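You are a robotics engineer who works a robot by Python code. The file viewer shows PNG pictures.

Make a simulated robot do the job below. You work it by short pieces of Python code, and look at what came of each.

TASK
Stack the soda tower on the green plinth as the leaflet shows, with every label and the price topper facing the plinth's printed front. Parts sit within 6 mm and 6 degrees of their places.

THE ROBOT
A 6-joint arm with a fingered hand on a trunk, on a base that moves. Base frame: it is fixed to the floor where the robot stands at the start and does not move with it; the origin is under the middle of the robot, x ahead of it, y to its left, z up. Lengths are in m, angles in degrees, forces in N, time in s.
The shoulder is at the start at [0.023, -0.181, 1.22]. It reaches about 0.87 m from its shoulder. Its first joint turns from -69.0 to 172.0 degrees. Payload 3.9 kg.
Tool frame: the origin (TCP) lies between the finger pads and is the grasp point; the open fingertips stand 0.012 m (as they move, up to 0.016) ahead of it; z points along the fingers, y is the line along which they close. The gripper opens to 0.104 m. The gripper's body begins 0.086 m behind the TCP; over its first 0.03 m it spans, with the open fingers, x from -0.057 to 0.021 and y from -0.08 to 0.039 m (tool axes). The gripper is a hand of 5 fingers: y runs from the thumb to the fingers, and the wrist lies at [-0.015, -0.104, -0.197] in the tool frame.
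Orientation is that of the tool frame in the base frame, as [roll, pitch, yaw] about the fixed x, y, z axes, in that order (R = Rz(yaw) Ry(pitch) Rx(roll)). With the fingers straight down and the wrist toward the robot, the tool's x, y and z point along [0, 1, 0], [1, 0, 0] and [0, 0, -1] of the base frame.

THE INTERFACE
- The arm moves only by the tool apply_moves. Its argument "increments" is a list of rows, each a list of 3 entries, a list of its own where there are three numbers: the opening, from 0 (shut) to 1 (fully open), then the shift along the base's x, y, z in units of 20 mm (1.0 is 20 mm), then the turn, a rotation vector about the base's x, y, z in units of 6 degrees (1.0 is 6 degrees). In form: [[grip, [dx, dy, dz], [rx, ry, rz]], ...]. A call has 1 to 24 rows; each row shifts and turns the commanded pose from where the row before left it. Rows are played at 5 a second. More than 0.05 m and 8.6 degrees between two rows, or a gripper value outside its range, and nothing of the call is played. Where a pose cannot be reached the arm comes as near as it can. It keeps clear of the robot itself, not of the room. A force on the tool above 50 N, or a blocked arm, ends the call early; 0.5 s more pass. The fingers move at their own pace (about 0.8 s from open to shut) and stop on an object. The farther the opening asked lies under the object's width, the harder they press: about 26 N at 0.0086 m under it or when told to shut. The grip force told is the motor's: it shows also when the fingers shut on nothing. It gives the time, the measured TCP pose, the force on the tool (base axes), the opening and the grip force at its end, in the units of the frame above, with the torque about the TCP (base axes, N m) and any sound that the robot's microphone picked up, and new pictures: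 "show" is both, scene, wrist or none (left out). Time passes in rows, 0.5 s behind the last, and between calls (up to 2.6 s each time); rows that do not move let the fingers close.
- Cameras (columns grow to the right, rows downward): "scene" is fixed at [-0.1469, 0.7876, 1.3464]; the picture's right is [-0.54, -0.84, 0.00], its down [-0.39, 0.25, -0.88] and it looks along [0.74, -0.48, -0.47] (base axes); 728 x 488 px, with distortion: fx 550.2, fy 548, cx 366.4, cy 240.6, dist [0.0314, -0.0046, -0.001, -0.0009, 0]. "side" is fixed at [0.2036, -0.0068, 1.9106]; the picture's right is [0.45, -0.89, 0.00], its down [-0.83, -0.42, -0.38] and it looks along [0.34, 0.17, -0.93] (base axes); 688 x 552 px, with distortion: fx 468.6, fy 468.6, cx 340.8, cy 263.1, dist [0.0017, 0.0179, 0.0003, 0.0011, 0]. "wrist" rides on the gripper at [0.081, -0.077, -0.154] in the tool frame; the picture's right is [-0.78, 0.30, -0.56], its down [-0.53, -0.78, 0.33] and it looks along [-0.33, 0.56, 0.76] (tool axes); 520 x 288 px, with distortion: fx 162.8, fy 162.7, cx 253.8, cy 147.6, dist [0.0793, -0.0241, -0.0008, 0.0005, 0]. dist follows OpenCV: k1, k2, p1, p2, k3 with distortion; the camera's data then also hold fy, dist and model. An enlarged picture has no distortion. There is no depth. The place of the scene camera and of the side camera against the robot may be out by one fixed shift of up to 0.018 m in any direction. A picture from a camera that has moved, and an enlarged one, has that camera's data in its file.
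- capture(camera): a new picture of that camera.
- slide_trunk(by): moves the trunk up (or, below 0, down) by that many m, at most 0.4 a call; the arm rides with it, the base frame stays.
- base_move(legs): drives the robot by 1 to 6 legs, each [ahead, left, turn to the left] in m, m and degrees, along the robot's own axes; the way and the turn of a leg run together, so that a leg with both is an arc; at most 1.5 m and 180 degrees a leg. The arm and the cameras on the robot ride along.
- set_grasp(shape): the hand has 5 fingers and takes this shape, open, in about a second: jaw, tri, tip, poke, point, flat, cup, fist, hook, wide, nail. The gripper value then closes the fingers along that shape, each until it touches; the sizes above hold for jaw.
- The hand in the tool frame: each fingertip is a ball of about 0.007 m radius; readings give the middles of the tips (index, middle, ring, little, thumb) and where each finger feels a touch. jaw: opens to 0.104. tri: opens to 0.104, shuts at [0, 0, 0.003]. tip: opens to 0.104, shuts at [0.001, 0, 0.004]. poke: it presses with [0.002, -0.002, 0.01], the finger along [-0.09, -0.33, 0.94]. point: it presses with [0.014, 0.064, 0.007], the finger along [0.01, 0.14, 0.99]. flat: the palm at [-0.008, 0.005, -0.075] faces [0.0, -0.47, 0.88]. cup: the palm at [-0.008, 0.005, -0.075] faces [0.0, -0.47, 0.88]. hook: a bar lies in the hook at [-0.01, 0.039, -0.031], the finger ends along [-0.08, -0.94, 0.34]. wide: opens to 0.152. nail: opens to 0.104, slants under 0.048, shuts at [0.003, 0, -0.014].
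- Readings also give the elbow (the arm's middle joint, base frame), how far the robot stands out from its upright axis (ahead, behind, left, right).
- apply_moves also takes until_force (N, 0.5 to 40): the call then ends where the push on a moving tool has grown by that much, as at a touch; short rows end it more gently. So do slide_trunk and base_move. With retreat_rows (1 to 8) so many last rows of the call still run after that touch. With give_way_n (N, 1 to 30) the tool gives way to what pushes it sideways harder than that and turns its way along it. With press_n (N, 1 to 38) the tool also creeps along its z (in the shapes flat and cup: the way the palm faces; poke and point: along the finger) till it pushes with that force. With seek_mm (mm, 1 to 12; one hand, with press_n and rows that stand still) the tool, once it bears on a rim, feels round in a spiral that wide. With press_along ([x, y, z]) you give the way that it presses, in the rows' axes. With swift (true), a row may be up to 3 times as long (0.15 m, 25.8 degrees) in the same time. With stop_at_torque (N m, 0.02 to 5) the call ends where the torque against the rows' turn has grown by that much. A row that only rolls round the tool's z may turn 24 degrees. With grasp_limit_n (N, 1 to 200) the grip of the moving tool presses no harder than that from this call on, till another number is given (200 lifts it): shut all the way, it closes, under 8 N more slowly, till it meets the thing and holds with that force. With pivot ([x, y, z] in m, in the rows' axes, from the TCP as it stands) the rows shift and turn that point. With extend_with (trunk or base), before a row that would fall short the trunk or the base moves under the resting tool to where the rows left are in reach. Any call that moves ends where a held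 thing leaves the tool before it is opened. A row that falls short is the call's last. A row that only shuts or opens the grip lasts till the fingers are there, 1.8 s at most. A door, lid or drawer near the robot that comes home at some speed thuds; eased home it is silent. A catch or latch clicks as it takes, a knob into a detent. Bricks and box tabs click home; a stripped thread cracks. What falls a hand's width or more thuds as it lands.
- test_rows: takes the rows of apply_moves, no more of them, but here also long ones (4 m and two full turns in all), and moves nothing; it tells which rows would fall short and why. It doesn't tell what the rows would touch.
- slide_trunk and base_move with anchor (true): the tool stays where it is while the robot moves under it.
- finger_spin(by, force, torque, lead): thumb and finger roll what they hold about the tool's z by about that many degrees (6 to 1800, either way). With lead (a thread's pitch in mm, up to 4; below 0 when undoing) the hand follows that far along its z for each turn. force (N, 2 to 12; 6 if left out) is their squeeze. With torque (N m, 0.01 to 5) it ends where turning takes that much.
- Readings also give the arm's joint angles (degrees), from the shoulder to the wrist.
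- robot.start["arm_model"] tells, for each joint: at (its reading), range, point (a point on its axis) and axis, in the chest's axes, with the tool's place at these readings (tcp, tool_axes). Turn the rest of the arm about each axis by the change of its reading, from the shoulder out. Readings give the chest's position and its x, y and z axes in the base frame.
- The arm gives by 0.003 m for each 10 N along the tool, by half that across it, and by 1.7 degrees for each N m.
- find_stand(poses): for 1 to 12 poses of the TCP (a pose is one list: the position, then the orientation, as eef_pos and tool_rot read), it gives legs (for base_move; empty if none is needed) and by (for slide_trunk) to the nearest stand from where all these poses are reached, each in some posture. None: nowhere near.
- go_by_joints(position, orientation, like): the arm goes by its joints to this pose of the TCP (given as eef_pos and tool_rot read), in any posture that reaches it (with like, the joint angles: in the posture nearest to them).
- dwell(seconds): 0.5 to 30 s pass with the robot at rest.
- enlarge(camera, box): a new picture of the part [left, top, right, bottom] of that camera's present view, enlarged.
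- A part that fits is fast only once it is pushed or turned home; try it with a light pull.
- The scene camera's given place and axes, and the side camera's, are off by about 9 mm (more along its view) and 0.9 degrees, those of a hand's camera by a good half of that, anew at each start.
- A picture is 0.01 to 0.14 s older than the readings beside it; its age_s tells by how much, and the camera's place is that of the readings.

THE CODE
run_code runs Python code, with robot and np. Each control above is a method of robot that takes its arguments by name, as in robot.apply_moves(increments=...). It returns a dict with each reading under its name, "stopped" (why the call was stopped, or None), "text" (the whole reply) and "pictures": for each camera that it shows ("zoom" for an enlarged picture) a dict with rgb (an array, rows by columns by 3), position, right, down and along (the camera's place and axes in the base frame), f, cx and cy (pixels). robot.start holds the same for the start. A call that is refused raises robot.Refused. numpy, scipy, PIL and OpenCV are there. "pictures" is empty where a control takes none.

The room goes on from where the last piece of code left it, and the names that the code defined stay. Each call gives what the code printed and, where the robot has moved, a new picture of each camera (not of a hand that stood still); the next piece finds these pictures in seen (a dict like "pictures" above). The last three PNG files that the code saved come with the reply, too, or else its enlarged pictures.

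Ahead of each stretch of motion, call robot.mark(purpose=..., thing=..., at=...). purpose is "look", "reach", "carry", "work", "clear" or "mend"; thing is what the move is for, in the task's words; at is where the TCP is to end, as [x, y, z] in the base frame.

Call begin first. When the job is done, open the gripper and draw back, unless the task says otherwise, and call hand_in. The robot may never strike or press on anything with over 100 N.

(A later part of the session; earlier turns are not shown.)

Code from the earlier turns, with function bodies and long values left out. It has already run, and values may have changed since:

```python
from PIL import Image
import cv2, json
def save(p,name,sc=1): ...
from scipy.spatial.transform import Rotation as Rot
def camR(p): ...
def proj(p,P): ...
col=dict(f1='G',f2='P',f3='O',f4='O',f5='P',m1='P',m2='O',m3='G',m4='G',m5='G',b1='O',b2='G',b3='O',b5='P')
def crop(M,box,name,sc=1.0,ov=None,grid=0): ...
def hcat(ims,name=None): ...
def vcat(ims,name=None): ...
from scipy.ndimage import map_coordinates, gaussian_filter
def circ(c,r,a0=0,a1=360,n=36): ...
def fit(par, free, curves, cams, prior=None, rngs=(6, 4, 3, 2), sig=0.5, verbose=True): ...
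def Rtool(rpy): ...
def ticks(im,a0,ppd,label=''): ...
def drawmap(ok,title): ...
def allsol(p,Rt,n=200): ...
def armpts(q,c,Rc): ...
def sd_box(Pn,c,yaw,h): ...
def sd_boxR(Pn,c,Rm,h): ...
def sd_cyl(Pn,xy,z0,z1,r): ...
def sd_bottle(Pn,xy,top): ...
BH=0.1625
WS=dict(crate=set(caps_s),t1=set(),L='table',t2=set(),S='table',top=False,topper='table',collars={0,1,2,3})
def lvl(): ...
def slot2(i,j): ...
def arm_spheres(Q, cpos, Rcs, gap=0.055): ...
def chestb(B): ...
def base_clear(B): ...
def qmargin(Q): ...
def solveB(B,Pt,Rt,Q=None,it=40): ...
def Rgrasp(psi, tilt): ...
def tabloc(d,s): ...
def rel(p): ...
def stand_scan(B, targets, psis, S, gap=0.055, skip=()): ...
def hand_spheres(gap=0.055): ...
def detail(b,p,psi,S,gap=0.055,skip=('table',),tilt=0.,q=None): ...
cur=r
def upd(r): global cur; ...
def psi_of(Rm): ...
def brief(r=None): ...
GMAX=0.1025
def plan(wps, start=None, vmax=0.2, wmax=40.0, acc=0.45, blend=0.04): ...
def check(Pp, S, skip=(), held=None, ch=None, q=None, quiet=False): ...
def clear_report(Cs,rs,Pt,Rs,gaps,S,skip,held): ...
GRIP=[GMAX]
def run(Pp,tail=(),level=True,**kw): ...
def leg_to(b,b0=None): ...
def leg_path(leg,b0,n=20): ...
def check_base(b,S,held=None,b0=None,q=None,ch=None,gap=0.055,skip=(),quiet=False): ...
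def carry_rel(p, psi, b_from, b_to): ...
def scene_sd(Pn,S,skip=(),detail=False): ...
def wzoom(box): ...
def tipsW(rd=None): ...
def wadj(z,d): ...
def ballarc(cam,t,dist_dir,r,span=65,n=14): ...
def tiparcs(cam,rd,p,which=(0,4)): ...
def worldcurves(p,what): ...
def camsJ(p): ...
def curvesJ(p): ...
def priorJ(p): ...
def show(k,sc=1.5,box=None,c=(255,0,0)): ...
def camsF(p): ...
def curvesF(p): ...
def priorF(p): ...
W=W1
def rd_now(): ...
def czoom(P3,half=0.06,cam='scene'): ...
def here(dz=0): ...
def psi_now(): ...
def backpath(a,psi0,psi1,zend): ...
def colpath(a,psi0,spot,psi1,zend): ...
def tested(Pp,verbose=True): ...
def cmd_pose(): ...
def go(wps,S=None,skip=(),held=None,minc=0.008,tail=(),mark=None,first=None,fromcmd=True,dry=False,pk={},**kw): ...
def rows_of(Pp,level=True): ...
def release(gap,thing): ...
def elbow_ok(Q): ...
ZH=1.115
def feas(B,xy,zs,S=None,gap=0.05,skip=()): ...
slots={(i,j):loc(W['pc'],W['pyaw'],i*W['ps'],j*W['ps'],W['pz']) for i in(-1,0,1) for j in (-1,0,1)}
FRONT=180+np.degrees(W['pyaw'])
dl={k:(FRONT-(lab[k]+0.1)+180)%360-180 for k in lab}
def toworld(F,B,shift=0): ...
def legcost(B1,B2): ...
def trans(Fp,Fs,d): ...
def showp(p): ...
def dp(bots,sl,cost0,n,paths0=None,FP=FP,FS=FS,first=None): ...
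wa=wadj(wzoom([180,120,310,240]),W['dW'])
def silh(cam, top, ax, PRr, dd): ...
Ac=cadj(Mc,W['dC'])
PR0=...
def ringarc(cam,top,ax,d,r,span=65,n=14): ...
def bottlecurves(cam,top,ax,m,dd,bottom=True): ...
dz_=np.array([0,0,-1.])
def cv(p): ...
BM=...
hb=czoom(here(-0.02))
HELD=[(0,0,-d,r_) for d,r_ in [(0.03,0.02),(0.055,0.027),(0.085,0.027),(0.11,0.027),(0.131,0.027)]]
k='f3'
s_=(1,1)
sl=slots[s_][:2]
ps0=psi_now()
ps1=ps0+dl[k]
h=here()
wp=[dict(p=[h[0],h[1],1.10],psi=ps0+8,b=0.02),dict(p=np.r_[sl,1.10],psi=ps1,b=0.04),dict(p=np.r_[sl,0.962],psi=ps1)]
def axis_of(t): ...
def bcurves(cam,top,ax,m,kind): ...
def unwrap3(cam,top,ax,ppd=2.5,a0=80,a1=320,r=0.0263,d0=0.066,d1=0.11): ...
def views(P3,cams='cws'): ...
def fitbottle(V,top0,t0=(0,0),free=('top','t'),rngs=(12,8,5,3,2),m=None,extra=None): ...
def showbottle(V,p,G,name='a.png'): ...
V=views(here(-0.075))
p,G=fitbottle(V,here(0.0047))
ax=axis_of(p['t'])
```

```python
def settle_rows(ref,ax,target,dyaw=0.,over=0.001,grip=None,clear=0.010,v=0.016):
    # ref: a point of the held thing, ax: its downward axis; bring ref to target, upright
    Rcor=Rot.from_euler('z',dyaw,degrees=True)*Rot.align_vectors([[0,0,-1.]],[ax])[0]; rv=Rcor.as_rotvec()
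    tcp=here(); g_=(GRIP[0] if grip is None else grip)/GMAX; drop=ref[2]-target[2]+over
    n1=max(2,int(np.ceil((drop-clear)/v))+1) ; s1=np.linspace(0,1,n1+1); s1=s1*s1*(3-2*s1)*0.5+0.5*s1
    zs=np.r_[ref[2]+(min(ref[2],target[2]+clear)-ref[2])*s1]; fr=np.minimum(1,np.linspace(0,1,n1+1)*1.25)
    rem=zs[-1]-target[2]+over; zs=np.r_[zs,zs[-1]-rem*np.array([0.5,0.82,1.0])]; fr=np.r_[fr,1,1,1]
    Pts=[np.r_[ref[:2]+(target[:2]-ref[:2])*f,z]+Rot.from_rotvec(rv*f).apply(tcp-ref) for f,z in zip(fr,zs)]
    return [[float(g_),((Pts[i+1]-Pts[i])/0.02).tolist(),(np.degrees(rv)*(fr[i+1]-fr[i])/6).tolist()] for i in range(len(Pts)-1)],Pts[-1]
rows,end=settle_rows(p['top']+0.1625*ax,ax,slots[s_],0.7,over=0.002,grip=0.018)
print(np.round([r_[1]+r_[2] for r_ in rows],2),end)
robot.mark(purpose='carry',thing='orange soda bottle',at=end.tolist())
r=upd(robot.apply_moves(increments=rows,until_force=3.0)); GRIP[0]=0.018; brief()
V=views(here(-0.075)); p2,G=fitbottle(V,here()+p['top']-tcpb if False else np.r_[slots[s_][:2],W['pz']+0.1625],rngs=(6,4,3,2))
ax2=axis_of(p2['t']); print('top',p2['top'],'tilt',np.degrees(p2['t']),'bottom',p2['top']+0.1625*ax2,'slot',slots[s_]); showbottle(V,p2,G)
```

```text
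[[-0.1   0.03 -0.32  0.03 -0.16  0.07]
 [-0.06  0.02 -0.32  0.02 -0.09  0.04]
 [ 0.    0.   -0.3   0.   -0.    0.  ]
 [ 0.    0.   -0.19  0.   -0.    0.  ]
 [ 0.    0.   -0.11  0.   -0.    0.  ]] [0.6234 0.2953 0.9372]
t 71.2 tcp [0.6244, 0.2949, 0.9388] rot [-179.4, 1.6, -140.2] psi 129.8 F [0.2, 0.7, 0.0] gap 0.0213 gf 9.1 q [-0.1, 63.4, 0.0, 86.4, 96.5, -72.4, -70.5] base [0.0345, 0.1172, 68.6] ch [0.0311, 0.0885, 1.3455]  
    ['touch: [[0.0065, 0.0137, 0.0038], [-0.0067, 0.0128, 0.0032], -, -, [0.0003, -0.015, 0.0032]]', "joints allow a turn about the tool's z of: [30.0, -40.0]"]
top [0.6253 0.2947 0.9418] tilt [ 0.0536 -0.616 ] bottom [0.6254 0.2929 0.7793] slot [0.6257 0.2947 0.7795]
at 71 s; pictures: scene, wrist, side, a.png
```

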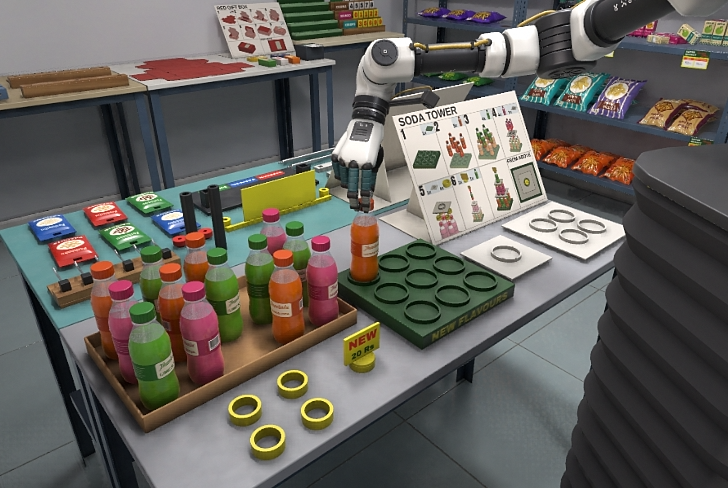

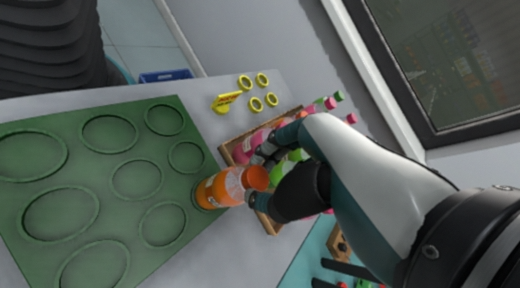

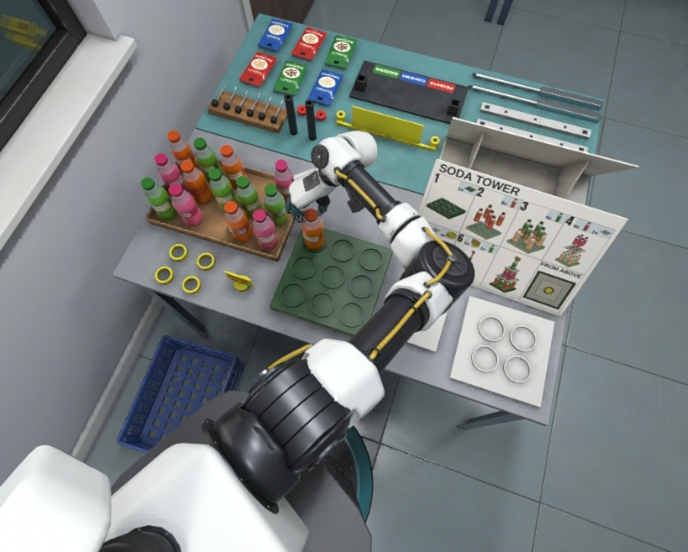

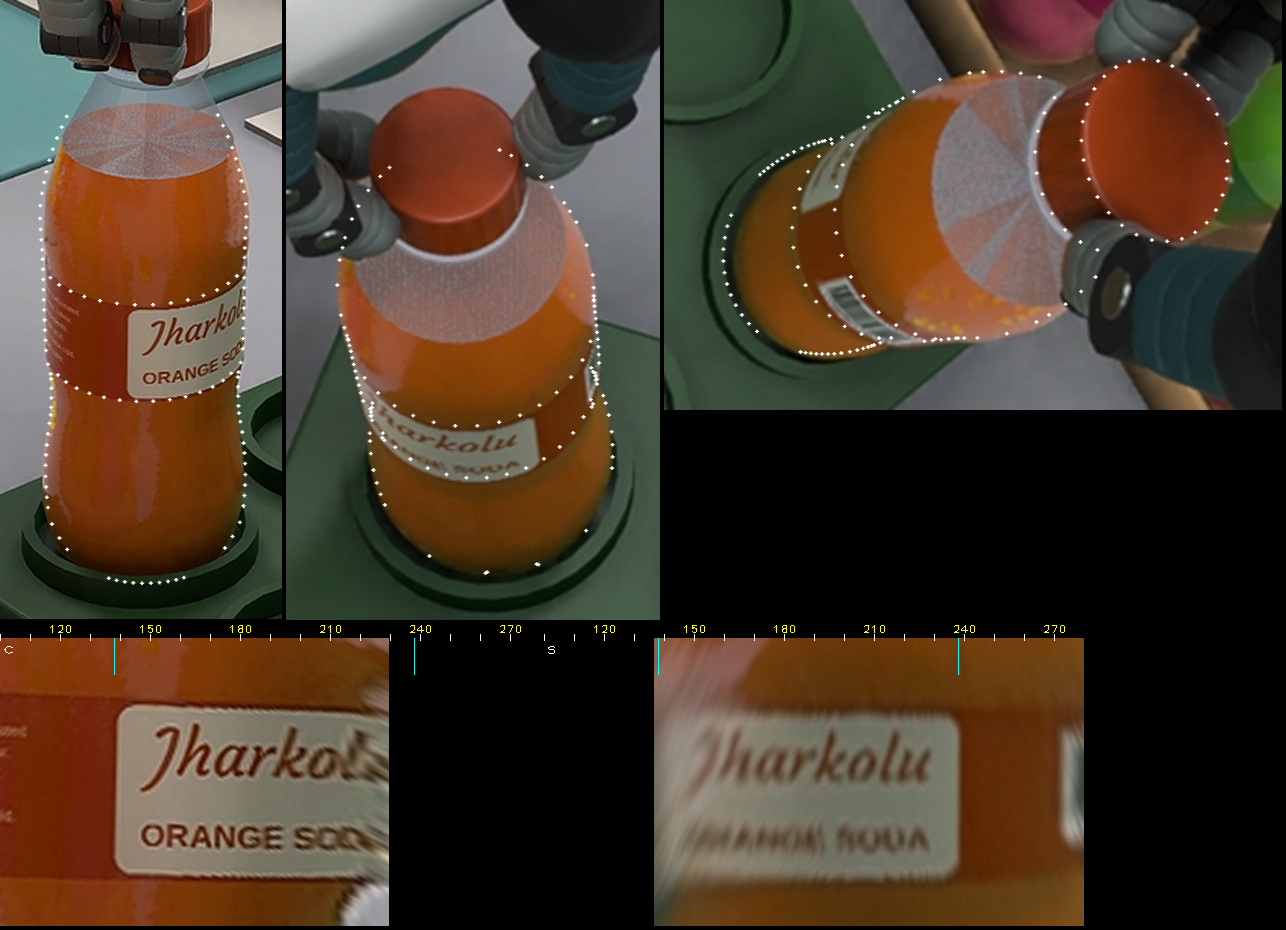

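```python
WS['t1']={(1,1)}
def bnow(): return np.array(cur['robot x, y, heading'],float)
def drive(b,held=None,mark=None,minc=0.012,gap=0.05,skip=()):
    out,_=check_base(b,WS,held=held,gap=gap,skip=skip)
    if min(out['arm'][0],out['tips'][0],out.get('held',(1,))[0])<minc or out['base']<0.02: print('NOT DRIVEN'); return None
    if mark: robot.mark(purpose=mark[0],thing=mark[1],at=[float(x) for x in mark[2]])
    r=upd(robot.base_move(legs=[leg_to(b)])); brief(); return r
NAME=dict(O='orange soda bottle',G='green soda bottle',P='pink soda bottle')
def leave_for(k,b,psi,z=0.972,dry=False):
    # let go, rise, and set the arm so that the drive ends over bottle k
    h=here(); ps=psi_now(); ps=ps+360 if ps<-120 else ps; tgt=np.r_[W['k'+k],z]
    pre,pp=carry_rel(tgt,psi,bnow(),b)
    wp=[dict(p=[h[0],h[1],h[2]+0.042],psi=ps,b=0.015),dict(p=pre,psi=pp)]
    return go(wp,first=0.046,mark=('reach',NAME[col[k]]),dry=dry,minc=0.005)
def psi_now():
    a=psi_of(Rtool(cur['tool_rot'])); h=cur['robot x, y, heading'][2]; return (a-h+180)%360-180+h
k='b1'; b=(0.14,0.14,95)
r=leave_for(k,b,85,z=0.98)
if r: r=drive(b,mark=('reach',NAME[col[k]],np.r_[W['k'+k],0.98]))
```

```text
rows 14 IK True qmargin 38 dq/row 8 qend [33, 42, 60, 41, -63, -11] {'arm': (0.018, (1, 1), 0, 31), 'tips': (0.003, (1, 1), 0, 2)}
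t 75.3 tcp [0.7746, 0.4043, 0.9797] rot [-179.7, -0.2, 148.5] psi 58.5 F [0.2, -0.8, 0.4] gap 0.0466 gf 0.1 q [32.6, 42.3, 0.0, 61.7, 40.9, -63.8, -9.6] base [0.0345, 0.1172, 68.6] ch [0.0309, 0.0881, 1.3464]  
    ["joints allow a turn about the tool's z of: [90.0, -20.0]"]
   target [ 0.7745  0.4038  0.98   58.6   ] err [ 0.0001  0.0005 -0.0003]
  base leg [ 0.038 -0.102 26.4  ] tcp end [0.673 0.724 0.984] {'arm': (0.076, 'b1', 18, 37), 'tips': (0.057, 'b1', 19, 1), 'base': 0.039}
t 76.9 tcp [0.6786, 0.7246, 0.9771] rot [-179.7, -0.1, 174.8] psi 84.8 F [-0.4, 0.8, -0.4] gap 0.0466 gf 0.1 q [32.0, 42.5, 0.0, 62.8, 40.9, -64.2, -8.9] base [0.138, 0.1409, 94.8] ch [0.1513, 0.1164, 1.3455]
at 77 s; pictures: scene, wrist, side
```

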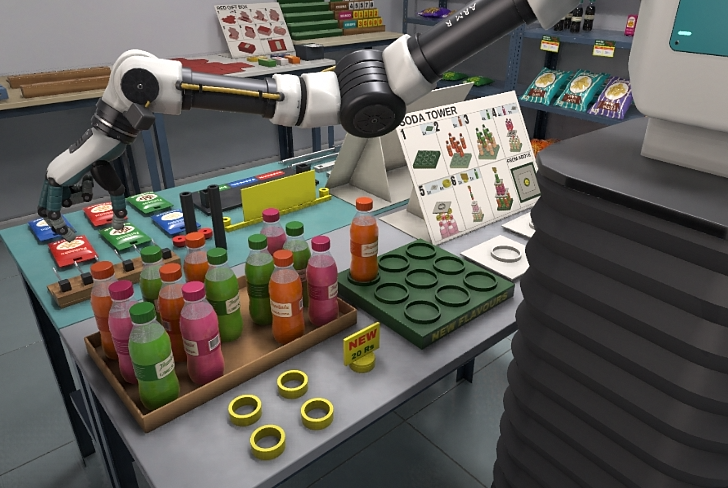

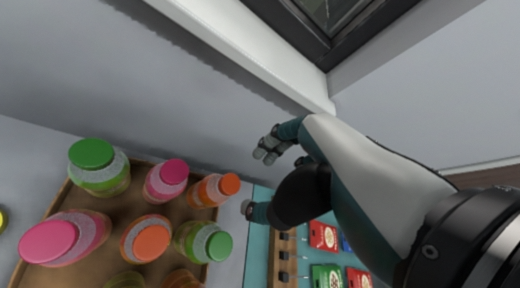

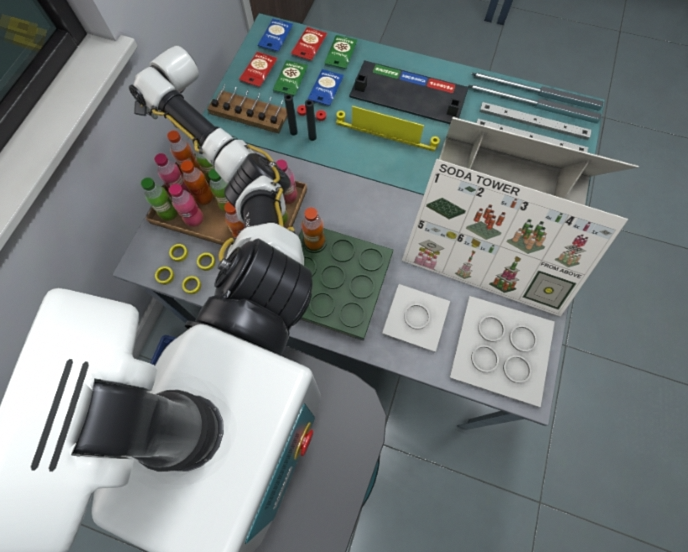

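```python
def capcheck(keys,box=None,name=None):
    base=wadj(dict(seen['wrist']) if False else dict(robot.capture(camera='wrist')['pictures']['wrist']),W['dW'])
    Cn=np.array([np.r_[W['k'+k_],W['capz']] for k_ in keys]); uv=proj(base,Cn)
    lo=np.maximum(uv.min(0)-28,0); hi=np.minimum(uv.max(0)+28,[520,288]); z=wadj(wzoom([*lo,*hi]),W['dW'])
    cv=lambda p:[('w',*circ(c_+p['o'],0.015,n=24)) for c_ in Cn]
    p,G=fit(dict(o=np.zeros(3)),['o'],cv,lambda p:{'w':z},lambda p:p['o']/0.004,rngs=(7,4,2),verbose=False)
    if name: crop(z,[0,0,999,999],name,1.6,[(proj(z,G['w'][0]),(255,255,255))])
    return p['o']
print('cap offset',capcheck(['b1','m1','m2','b2'],name='b.png'))
PLACED={}
def standing(xy,ztop,cams='cs',name='a.png',quiet=False):
    V=views(np.r_[xy,ztop-0.08],cams); p=dict(BM); p.update(top=np.r_[xy,ztop]); top0=p['top'].copy()
    def cv(p):
        C=[]
        for k_,c_ in V.items():
            o,ok=silh(c_,p['top'],dz_,p['PR'],np.linspace(0.04,0.14,30)); C+=[(k_,*o[0]),(k_,*o[1]),(k_,*ringarc(c_,p['top'],dz_,0.0005,0.015,170,30)),(k_,*ringarc(c_,p['top'],dz_,p['dl0'],p['rl0']))]
        return C
    p,G=fit(p,['top'],cv,lambda p:V,lambda q:(q['top']-top0)/0.004,rngs=(8,5,3,2),sig=0.7,verbose=False); p['t']=np.zeros(2)
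    if name: showbottle(V,p,G,name)
    if not quiet: print('standing',p['top'],'off mm',((p['top']-top0)*1000).round(1))
    return p['top']
PLACED[(1,1)]=standing(slots[(1,1)][:2],W['pz']+0.1625)
```

```text
cap offset [-0.0003  0.0012  0.0008]
standing [0.6259 0.2938 0.9418] off mm [ 0.2 -0.9 -0.3]
at 77 s; pictures: b.png, a.png
```

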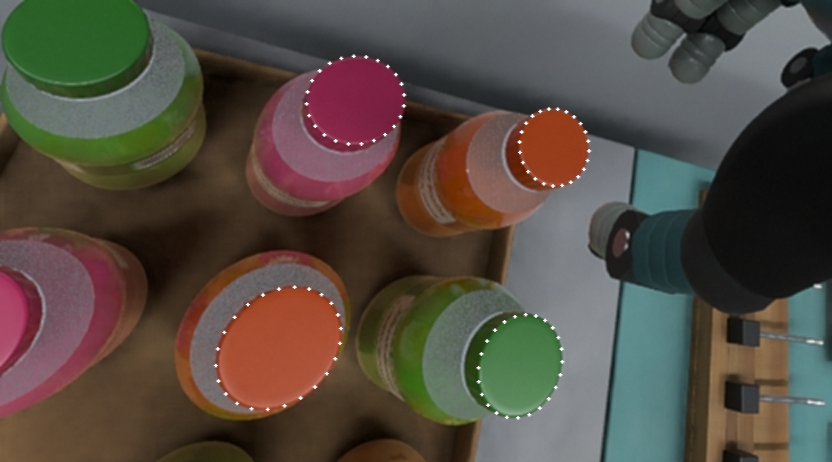

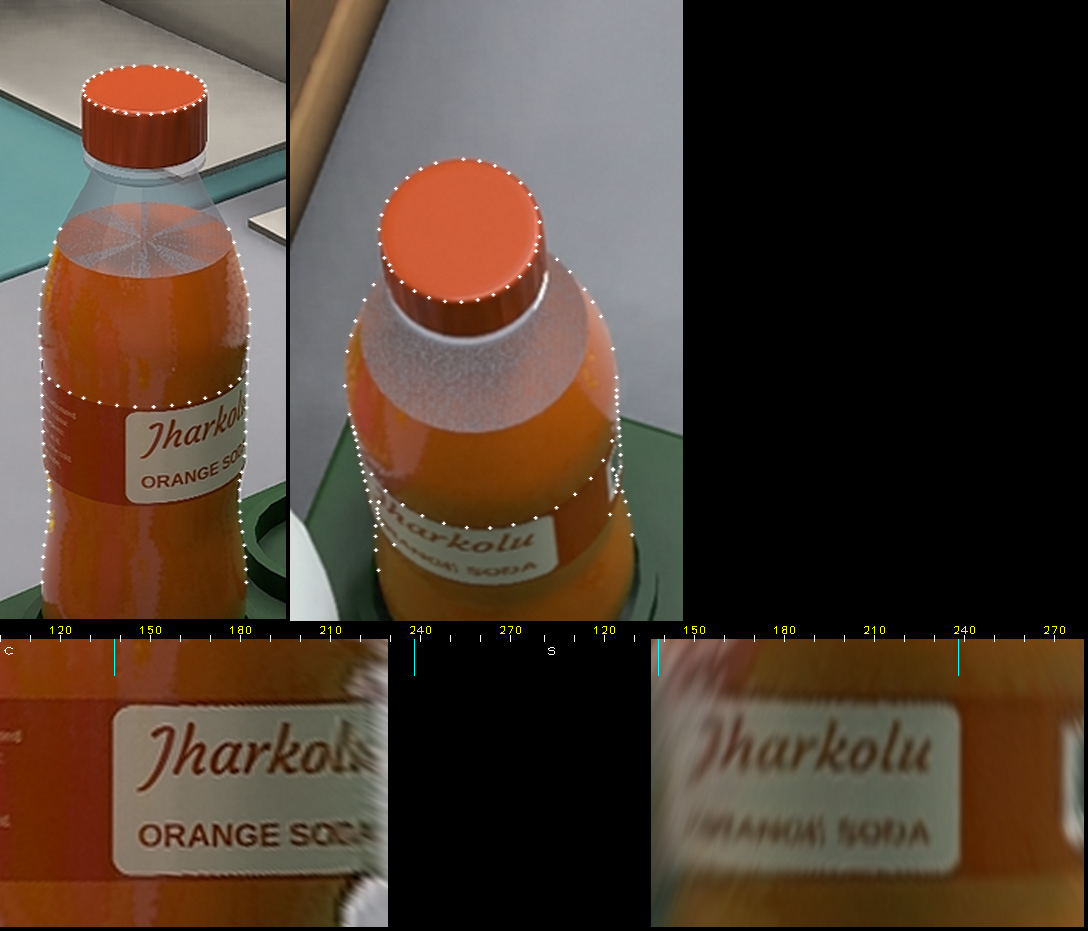

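```python
GB=0.014
def grasp(k,psi,o=np.zeros(3),top=None):
    tgt=np.r_[W['k'+k],W['capz']-0.0045]+o*0.7; h=here(); wp=[]
    if h[2]-tgt[2]>0.04: wp.append(dict(p=tgt+[0,0,0.03],psi=psi,b=0.015))
    wp.append(dict(p=tgt,psi=psi,v=0.08))
    return go(wp,skip=[k],fromcmd=False,tail=[GB],mark=('reach',NAME[col[k]]))
def lift_for(k,xy,psi1,b,zh=ZH,zl=1.095,dry=False,via=()):
    WS['crate']=WS['crate']-{k}; h=here(); ps=psi_now()
    pre,pp=carry_rel(np.r_[xy,zh],psi1,bnow(),b)
    wp=[dict(p=[h[0],h[1],zl],psi=ps+np.clip(pp-ps,-25,25)*0.6,b=0.012)]+list(via)+[dict(p=pre,psi=pp)]
    return go(wp,held=HELD,mark=('carry',NAME[col[k]]),pk=dict(acc=0.35),dry=dry)
def labelyaw(V,p):
    # heading of the label's middle, from the left and right edge of its white patch
    ax=axis_of(p['t']); out={}
    for k_,c_ in V.items():
        if k_=='w': continue
        u=unwrap3(c_,p['top'],ax,4,100,280,d0=0.0885,d1=0.0905).astype(float).min(2).mean(0); g_=gaussian_filter(u,1.5,order=1); a_=100+np.arange(len(u))/4
        vis=cv2.erode((u>0).astype(np.uint8)[None],np.ones((1,41),np.uint8))[0]>0
        for nm,sg,off in (('L',1,50),('R',-1,-50)):
            m=vis&(np.abs(a_+off-FRONT)<16)
            if m.sum()>60:
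                i=np.argmax(np.where(m,sg*g_,-9)); 
                if sg*g_[i]>2.5: out[k_+nm]=round(float(a_[i]+off-FRONT),1)
    return out
def inhand(cams='cws',name='a.png'):
    V=views(here(-0.075),cams); p,G=fitbottle(V,here(0.0035)); ax=axis_of(p['t']); ly=labelyaw(V,p)
    print('top-tcp',(p['top']-here()).round(4),'tilt',np.degrees(p['t']).round(2),'bottom',(p['top']+BH*ax).round(4),'label',ly)
    showbottle(V,p,G,name); Rr=Rtool(cur['tool_rot'])
    return dict(top=Rr.T@(p['top']-here()),ax=Rr.T@ax,psi=psi_now(),ly=ly)
r=grasp('b1',85,np.array([-0.0003,0.0012,0.0008]))
k='b1'; s_=(0,0); b=(0.02,0.06,50); ps1=psi_now()+dl[k]
if r and r['grip_force']>8: r=lift_for(k,slots[s_][:2],ps1,b)
if r: r=drive(b,held=HELD,mark=('carry',NAME[col[k]],np.r_[slots[s_][:2],ZH]))
if r: IH=inhand('cw')
```

```text
rows 5 IK True qmargin 27 dq/row 3 qend [35, 38, 49, 40, -54, -17] {'arm': (0.023, 'b2', 10, 31), 'tips': (0.021, 'b2', 9, 2)}
t 80.4 tcp [0.6744, 0.7239, 0.9115] rot [-179.6, -0.2, 174.7] psi 84.7 F [0.9, 0.0, -1.1] gap 0.0205 gf 18.5 q [34.1, 37.9, 0.0, 50.0, 40.2, -54.7, -16.1] base [0.138, 0.1409, 94.8] ch [0.1486, 0.1146, 1.3461]  
    ['touch: [[0.0069, 0.0133, 0.0044], [-0.0072, 0.0137, 0.0047], -, -, [-0.0011, -0.0144, 0.003]]', "joints allow a turn about the tool's z of: [80.0, -10.0]"]
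   target [ 0.6752  0.7266  0.9113 85.    ] err [-0.0008 -0.0027  0.0002]
  rows 16 IK True qmargin 20 dq/row 11 qend [18, 40, 124, 47, -95, 11] {'arm': (0.026, 'b2', 0, 31), 'tips': (0.026, 'b2', 1, 2), 'held': (0.018, 'm1', 0, 1)}
t 84.9 tcp [0.4178, 0.6233, 1.1151] rot [-179.6, -0.2, -159.9] psi 110.1 F [0.1, 0.7, -3.0] gap 0.0204 gf 18.7 q [18.5, 40.1, 0.0, 124.8, 47.0, -96.5, 10.7] base [0.138, 0.1409, 94.8] ch [0.1469, 0.1141, 1.3454]  
    ['touch: [[0.0082, 0.0142, 0.0044], [-0.007, 0.0142, 0.0036], -, -, [-0.0015, -0.0135, 0.0028]]', "joints allow a turn about the tool's z of: [70.0, -60.0]"]
   target [  0.4175   0.6249   1.115  109.7659] err [ 0.0003 -0.0016  0.0001]
  base leg [ -0.116   0.09  -44.8  ] tcp end [0.556 0.207 1.117] {'arm': (0.132, (1, 1), 0, 5), 'tips': (0.167, (1, 1), 18, 1), 'held': (0.044, (1, 1), 16, 4), 'base': 0.037}
t 87.9 tcp [0.5589, 0.2072, 1.1149] rot [-179.6, -0.1, 154.9] psi 64.9 F [-0.1, 0.3, -2.9] gap 0.0208 gf 20.1 q [18.4, 40.1, 0.0, 124.9, 47.0, -96.6, 10.7] base [0.0215, 0.0629, 49.5] ch [0.0066, 0.0375, 1.3454]  
    ['touch: [[0.0078, 0.0141, 0.0037], [-0.0071, 0.0142, 0.0041], -, -, [0.0002, -0.0141, 0.0029]]']
top-tcp [ 0.0006 -0.0014  0.0054] tilt [-0.51 -0.27] bottom [0.5581 0.205  0.9578] label {'cL': 0.7}
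at 88 s; pictures: scene, wrist, side, a.png
```

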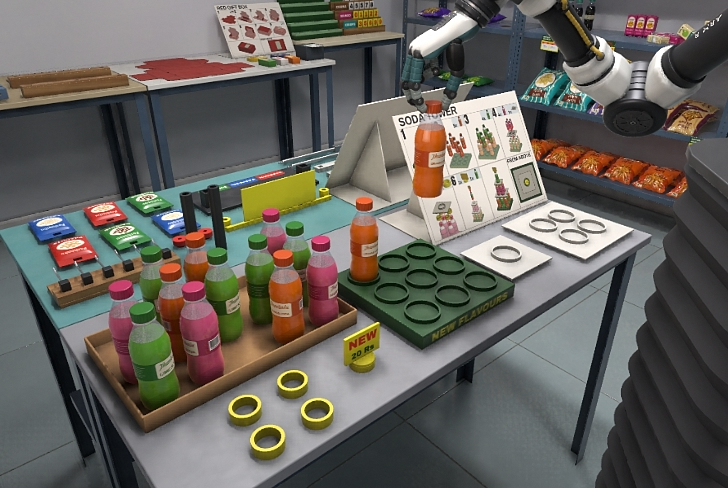

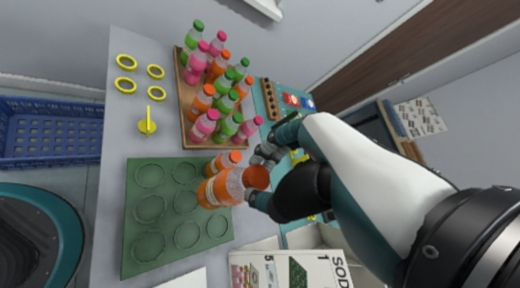

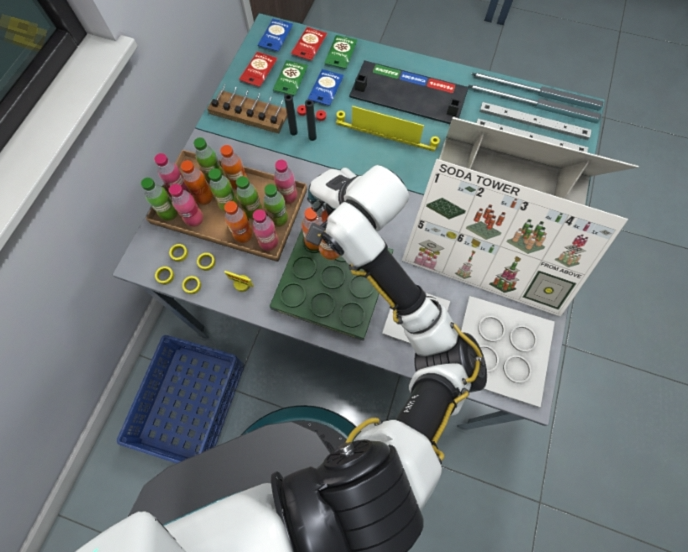

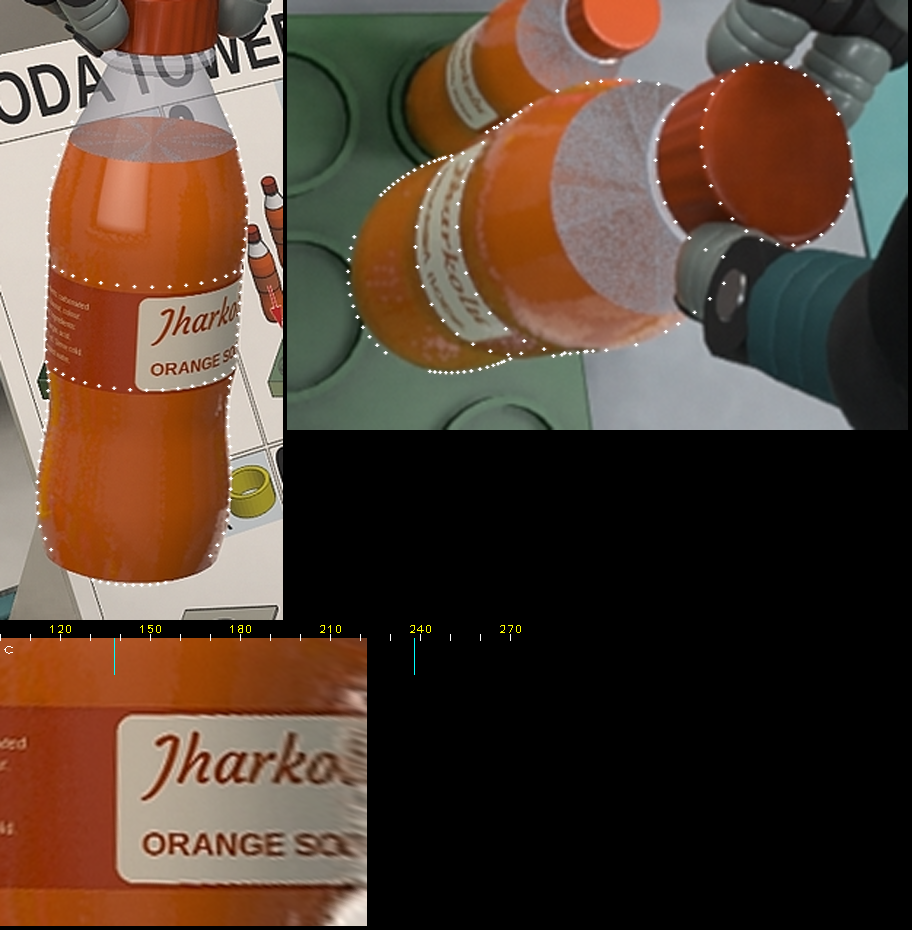

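```python
def lower(IH,target,thing,skip=()):
    Rr=Rtool(cur['tool_rot']); off=Rr@(IH['top']+BH*IH['ax']); ye=np.mean(list(IH['ly'].values())) if IH['ly'] else 0.
    psi=IH['psi']-ye; hov=target+[0,0,0.014]-off; h=here(); wp=[]
    if np.linalg.norm(hov[:2]-h[:2])>0.006: wp.append(dict(p=np.r_[hov[:2],h[2]-0.004],psi=psi,b=0.01))
    wp.append(dict(p=hov,psi=psi))
    r=go(wp,held=HELD,fromcmd=False,mark=('carry',thing),pk=dict(acc=0.35),level=False,skip=skip)
    if not r or r['stopped']: return None
    Rr=Rtool(cur['tool_rot']); ax=Rr@IH['ax']; ref=here()+Rr@IH['top']+BH*ax
    rows,end=settle_rows(ref,ax,target,psi-psi_now(),over=0.002)
    robot.mark(purpose='carry',thing=thing,at=end.tolist())
    r=upd(robot.apply_moves(increments=rows,until_force=3.0)); brief()
    Rr=Rtool(cur['tool_rot']); ref=here()+Rr@(IH['top']+BH*IH['ax']); print('   bottom-target mm',((ref-target)*1000).round(1))
    return r
r=lower(IH,slots[s_],NAME[col[k]])
hb=czoom(np.r_[slots[s_][:2],0.85],0.1); save(hb,'a.png',1.2)
```

```text
rows 7 IK True qmargin 19 dq/row 4 qend [5, 27, 111, 32, -76, -4] {'arm': (0.056, (1, 1), 14, 40), 'tips': (0.061, (1, 1), 14, 1), 'held': (0.054, (1, 1), 14, 1)}
t 89.7 tcp [0.5587, 0.2058, 0.953] rot [-179.7, -0.2, 154.4] psi 64.4 F [0.9, 0.6, -2.9] gap 0.0208 gf 20.2 q [4.4, 27.5, 0.0, 112.0, 32.5, -77.1, -3.7] base [0.0215, 0.0629, 49.5] ch [0.0067, 0.0376, 1.3454]  
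    ['touch: [[0.009, 0.0145, 0.0045], [-0.0068, 0.0136, 0.0038], -, -, [0.0003, -0.0147, 0.0029]]', "joints allow a turn about the tool's z of: [120.0, -80.0]"]
   target [ 0.5602  0.2087  0.9506 64.2007] err [-0.0015 -0.0029  0.0024]
t 91.4 tcp [0.5597, 0.2092, 0.9389] rot [179.9, 0.4, 153.9] psi 63.9 F [0.0, -1.2, -1.4] gap 0.0209 gf 19.8 q [4.1, 25.5, 0.0, 110.1, 30.2, -75.2, -5.1] base [0.0215, 0.0629, 49.5] ch [0.0067, 0.0377, 1.3454] STOP: stopped in row 5: the force on the tool changed by as much as was asked; the commanded pose now lies on the row's line, as far along as the tool got
    ['touch: [[0.0081, 0.0135, 0.0039], [-0.0076, 0.0146, 0.0034], -, -, [-0.0009, -0.014, 0.0028]]', "joints allow a turn about the tool's z of: [130.0, -80.0]", "stopped in row 5: the force on the tool changed by as much as was asked; the commanded pose now lies on the row's line, as far along as the tool got"]
   bottom-target mm [1.3 1.2 2.2]
at 91 s; pictures: scene, wrist, side, a.png
```

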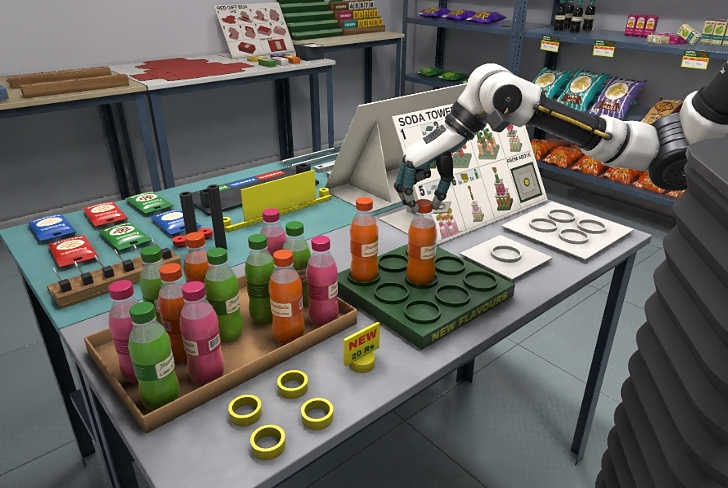

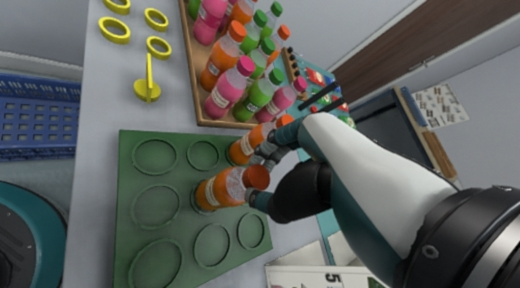

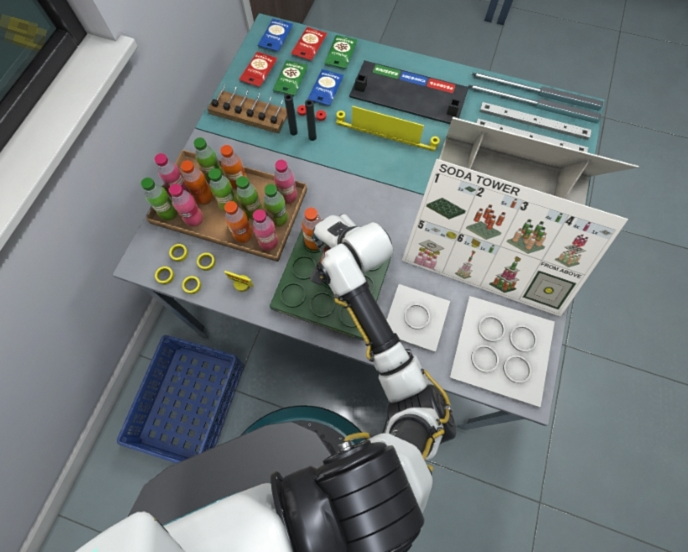

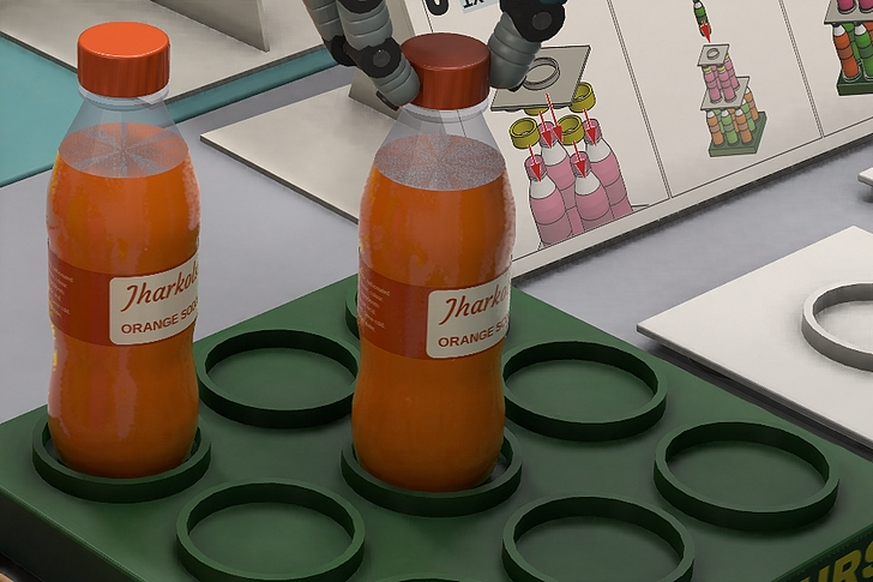

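```python
def bcurves(cam,top,ax,m,kind):
    dd=np.linspace(0.036,0.152,42) if kind!='w' else np.r_[np.linspace(0.042,0.09,14),np.linspace(0.128,0.146,12)]
    o,ok=silh(cam,top,ax,m['PR'],dd); C=[(o[0][0],o[0][1]),(o[1][0],o[1][1])]
    C+=[ringarc(cam,top,ax,m['dl0'],m['rl0']),ringarc(cam,top,ax,m['dl1'],m['rl1'])]
    if kind=='w': C+=[ringarc(cam,top,ax,0.0005,0.015,170,30),ringarc(cam,top,ax,0.0143,0.0153,60,10)]
    if kind=='w' and not m.get('low'): C+=[ringarc(cam,top,ax,m['dw'],m['rw'],35,12)]
    if kind=='c' and not m.get('low'): C+=[ringarc(cam,top,ax,m['db'],m['rb'],30,10)]
    return C
def checkdown(target,cams='cw',name='a.png'):
    V=views(here(-0.075),cams); m=dict(BM); m['low']=True
    p,G=fitbottle(V,target+[0,0,BH],m=m,rngs=(8,5,3,2)); ax=axis_of(p['t'])
    print('top-target mm',((p['top']-target-[0,0,BH])*1000).round(1),'tilt',np.degrees(p['t']).round(2),'bottom-target',((p['top']+BH*ax-target)*1000).round(1),'label',labelyaw(V,p)); showbottle(V,p,G,name); return p
p=checkdown(slots[s_]); print(cmd_pose()-here())
```

```text
top-target mm [ 3.7  2.2 -0.7] tilt [-0.69 -0.59] bottom-target [ 1.7  0.5 -0.7] label {'cL': -0.1}
[ 0.0014  0.0002 -0.0013]
at 91 s; pictures: scene, wrist, side, a.png
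```

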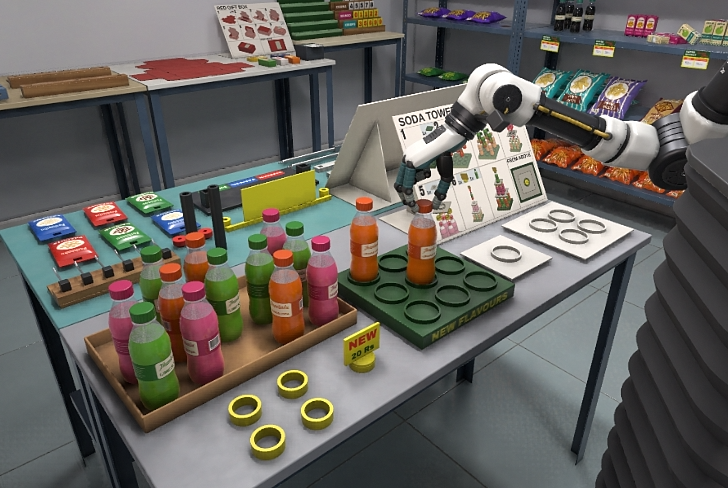

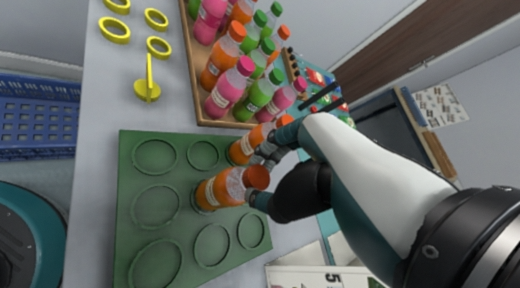

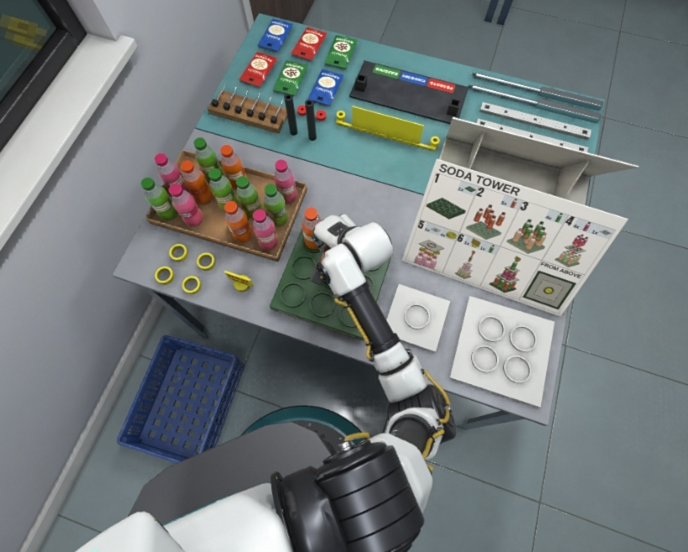

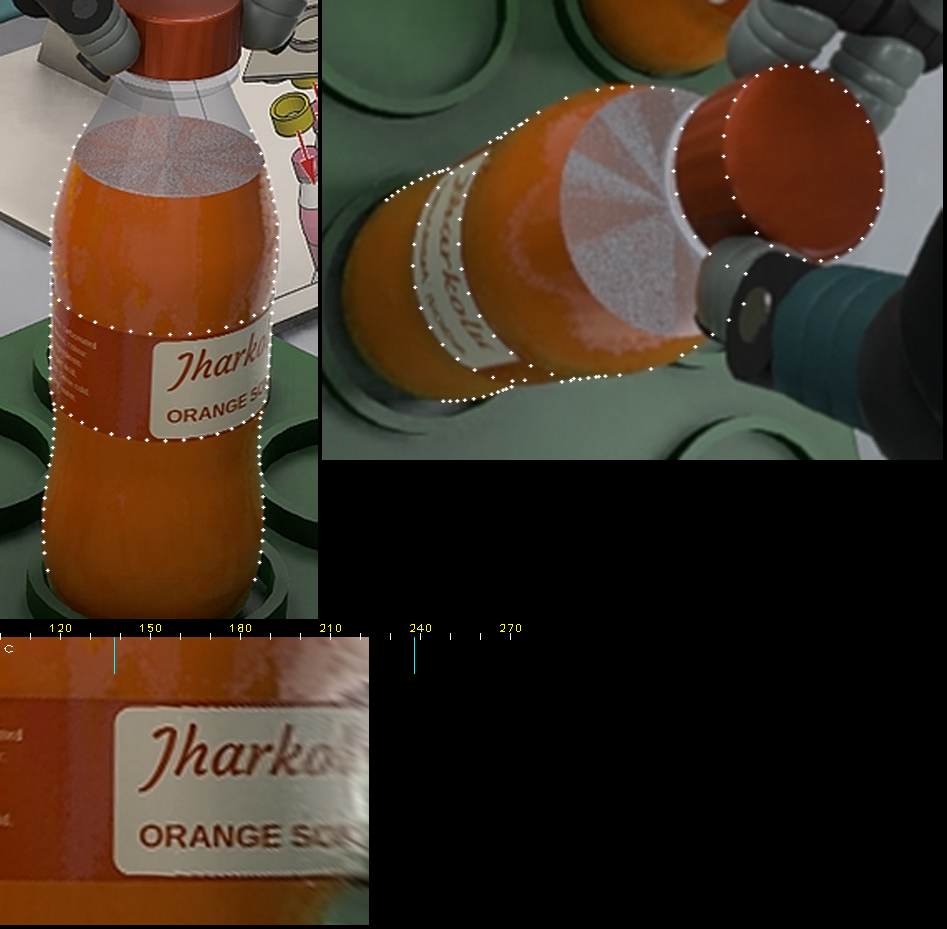

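```python
def shiftcam(c,o):
    q=dict(c); Rm=Rot.from_rotvec(o[3:]).as_matrix(); t=here(); q['position']=t+Rm@(c['position']-t)+o[:3]; q['right'],q['down'],q['along']=camR(c)@Rm.T; return q
def occluded(cam,Pn,bottles):
    # bottles: list of cap-top points; True where the sight line to Pn passes through one, or through the hand
    t=np.linspace(0.02,0.95,60)[:,None,None]; L=np.linalg.norm(cam['position']-Pn,axis=1).max(); t=t*min(1,0.35/L)
    Sx=Pn[None]+(cam['position']-Pn)[None]*t; oc=np.zeros(len(Pn),bool)
    for tp in bottles: oc|=(sd_bottle(Sx,tp[:2],tp[2])<0.003).any(0)
    H,T=hand_spheres(max(cur['finger_gap'],0.03)); HS=np.vstack([H[:15],H[17:],T]); Hc=here()+HS[:,:3]@Rtool(cur['tool_rot']).T
    for c_,r_ in zip(Hc,HS[:,3]): oc|=(np.linalg.norm(Sx-c_,axis=-1)<r_+0.002).any(0)
    return oc
def all_bottles():
    z1,z2,z3=lvl()
    return [np.r_[W['k'+k_],W['capz']] for k_ in WS['crate']]+[np.r_[slots[s][:2],z1] for s in WS['t1']]+[np.r_[slot2(*s),z2] for s in WS['t2']]
def ringrefs(cam,centres,ri,ro,extra_b=()):
    out=[]
    for c_ in centres:
        for rr in (ri,ro):
            Pn,T_=circ(c_,rr,n=28); rad=(Pn-c_)/rr; facing=((cam['position']-Pn)[:,:2]*rad[:,:2]).sum(1)
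            m=(facing<-0.015) if rr==ri else (facing>0.015)
            m&=~occluded(cam,Pn,all_bottles()+list(extra_b)); uv=proj(cam,Pn); h_,w_=cam['rgb'].shape[:2]; m&=(uv[:,0]>6)&(uv[:,0]<w_-7)&(uv[:,1]>6)&(uv[:,1]<h_-7)
            if m.any(): out.append((Pn[m],T_[m]))
    return out
def measure(target,centres,ri,ro,cams='cws',low=True,name='a.png',IH=None):
    V=views(here(-0.075),cams); V['r']=wadj(wzoom([110,115,290,288]),W['dW']); m=dict(BM); m['low']=low
    Rr=Rtool(cur['tool_rot']); top0=here()+Rr@IH['top'] if IH else here(0.004); t0=np.zeros(2) if not IH else (Rr@IH['ax'])[:2]
    refs=ringrefs(V['r'],centres,ri,ro,[top0]); others=all_bottles(); masks={}
    for k_ in V:
        if k_!='r': masks[k_]=[~occluded(V[k_],x[0],others) for x in bcurves(V[k_],top0,axis_of(t0),m,k_)]
    cm=lambda p:{k_:(shiftcam(c_,p['o']) if k_ in 'wr' else c_) for k_,c_ in V.items()}
    def cv(p):
        Cm=cm(p); C=[('r',*x) for x in refs]
        for k_ in masks: C+=[(k_,x[0][mk],x[1][mk]) for x,mk in zip(bcurves(Cm[k_],p['top'],axis_of(p['t']),m,k_),masks[k_])]
        return C
    p=dict(top=top0.copy(),t=t0.copy(),o=np.zeros(6))
    p,G=fit(p,['top','t','o'],cv,cm,lambda q:np.r_[(q['top']-top0)/0.004,q['t']/0.05,q['o'][:3]/0.0012,q['o'][3:]/0.003],rngs=(10,7,5,3,2),sig=0.7,verbose=False)
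    ax=axis_of(p['t']); Cm=cm(p); Vb={k_:Cm[k_] for k_ in masks}; p['ly']=labelyaw(Vb,p); p['ax']=ax; p['bottom']=p['top']+BH*ax
    print('   o',(p['o'][:3]*1000).round(1),np.degrees(p['o'][3:]).round(2),'cmd-meas',((cmd_pose()-here())*1000).round(1),'tilt',np.degrees(p['t']).round(2),'bottom-target',((p['bottom']-target)*1000).round(1),'label',p['ly'])
    showbottle(Vb,p,G,'t.png'); im=np.array(Image.open('t.png')); vcat([im,crop(Cm['r'],[0,0,999,999],None,1.5,[(proj(Cm['r'],G['r'][0]),(255,255,255))])] if 'r' in G else [im],name); import os; os.remove('t.png')
    return p
RINGS1=[v+[0,0,W['prh']] for v in slots.values()]
p=measure(slots[s_],RINGS1,W['pri'],W['pro'],'cw',IH=IH)
```

```text
o [-1.4  0.8 -1. ] [-0.04 -0.08 -0.05] cmd-meas [ 1.4  0.2 -1.3] tilt [-0.16 -0.57] bottom-target [ 1.2  1.3 -0.5] label {'cL': -0.6}
at 91 s; pictures: scene, wrist, side, a.png
```

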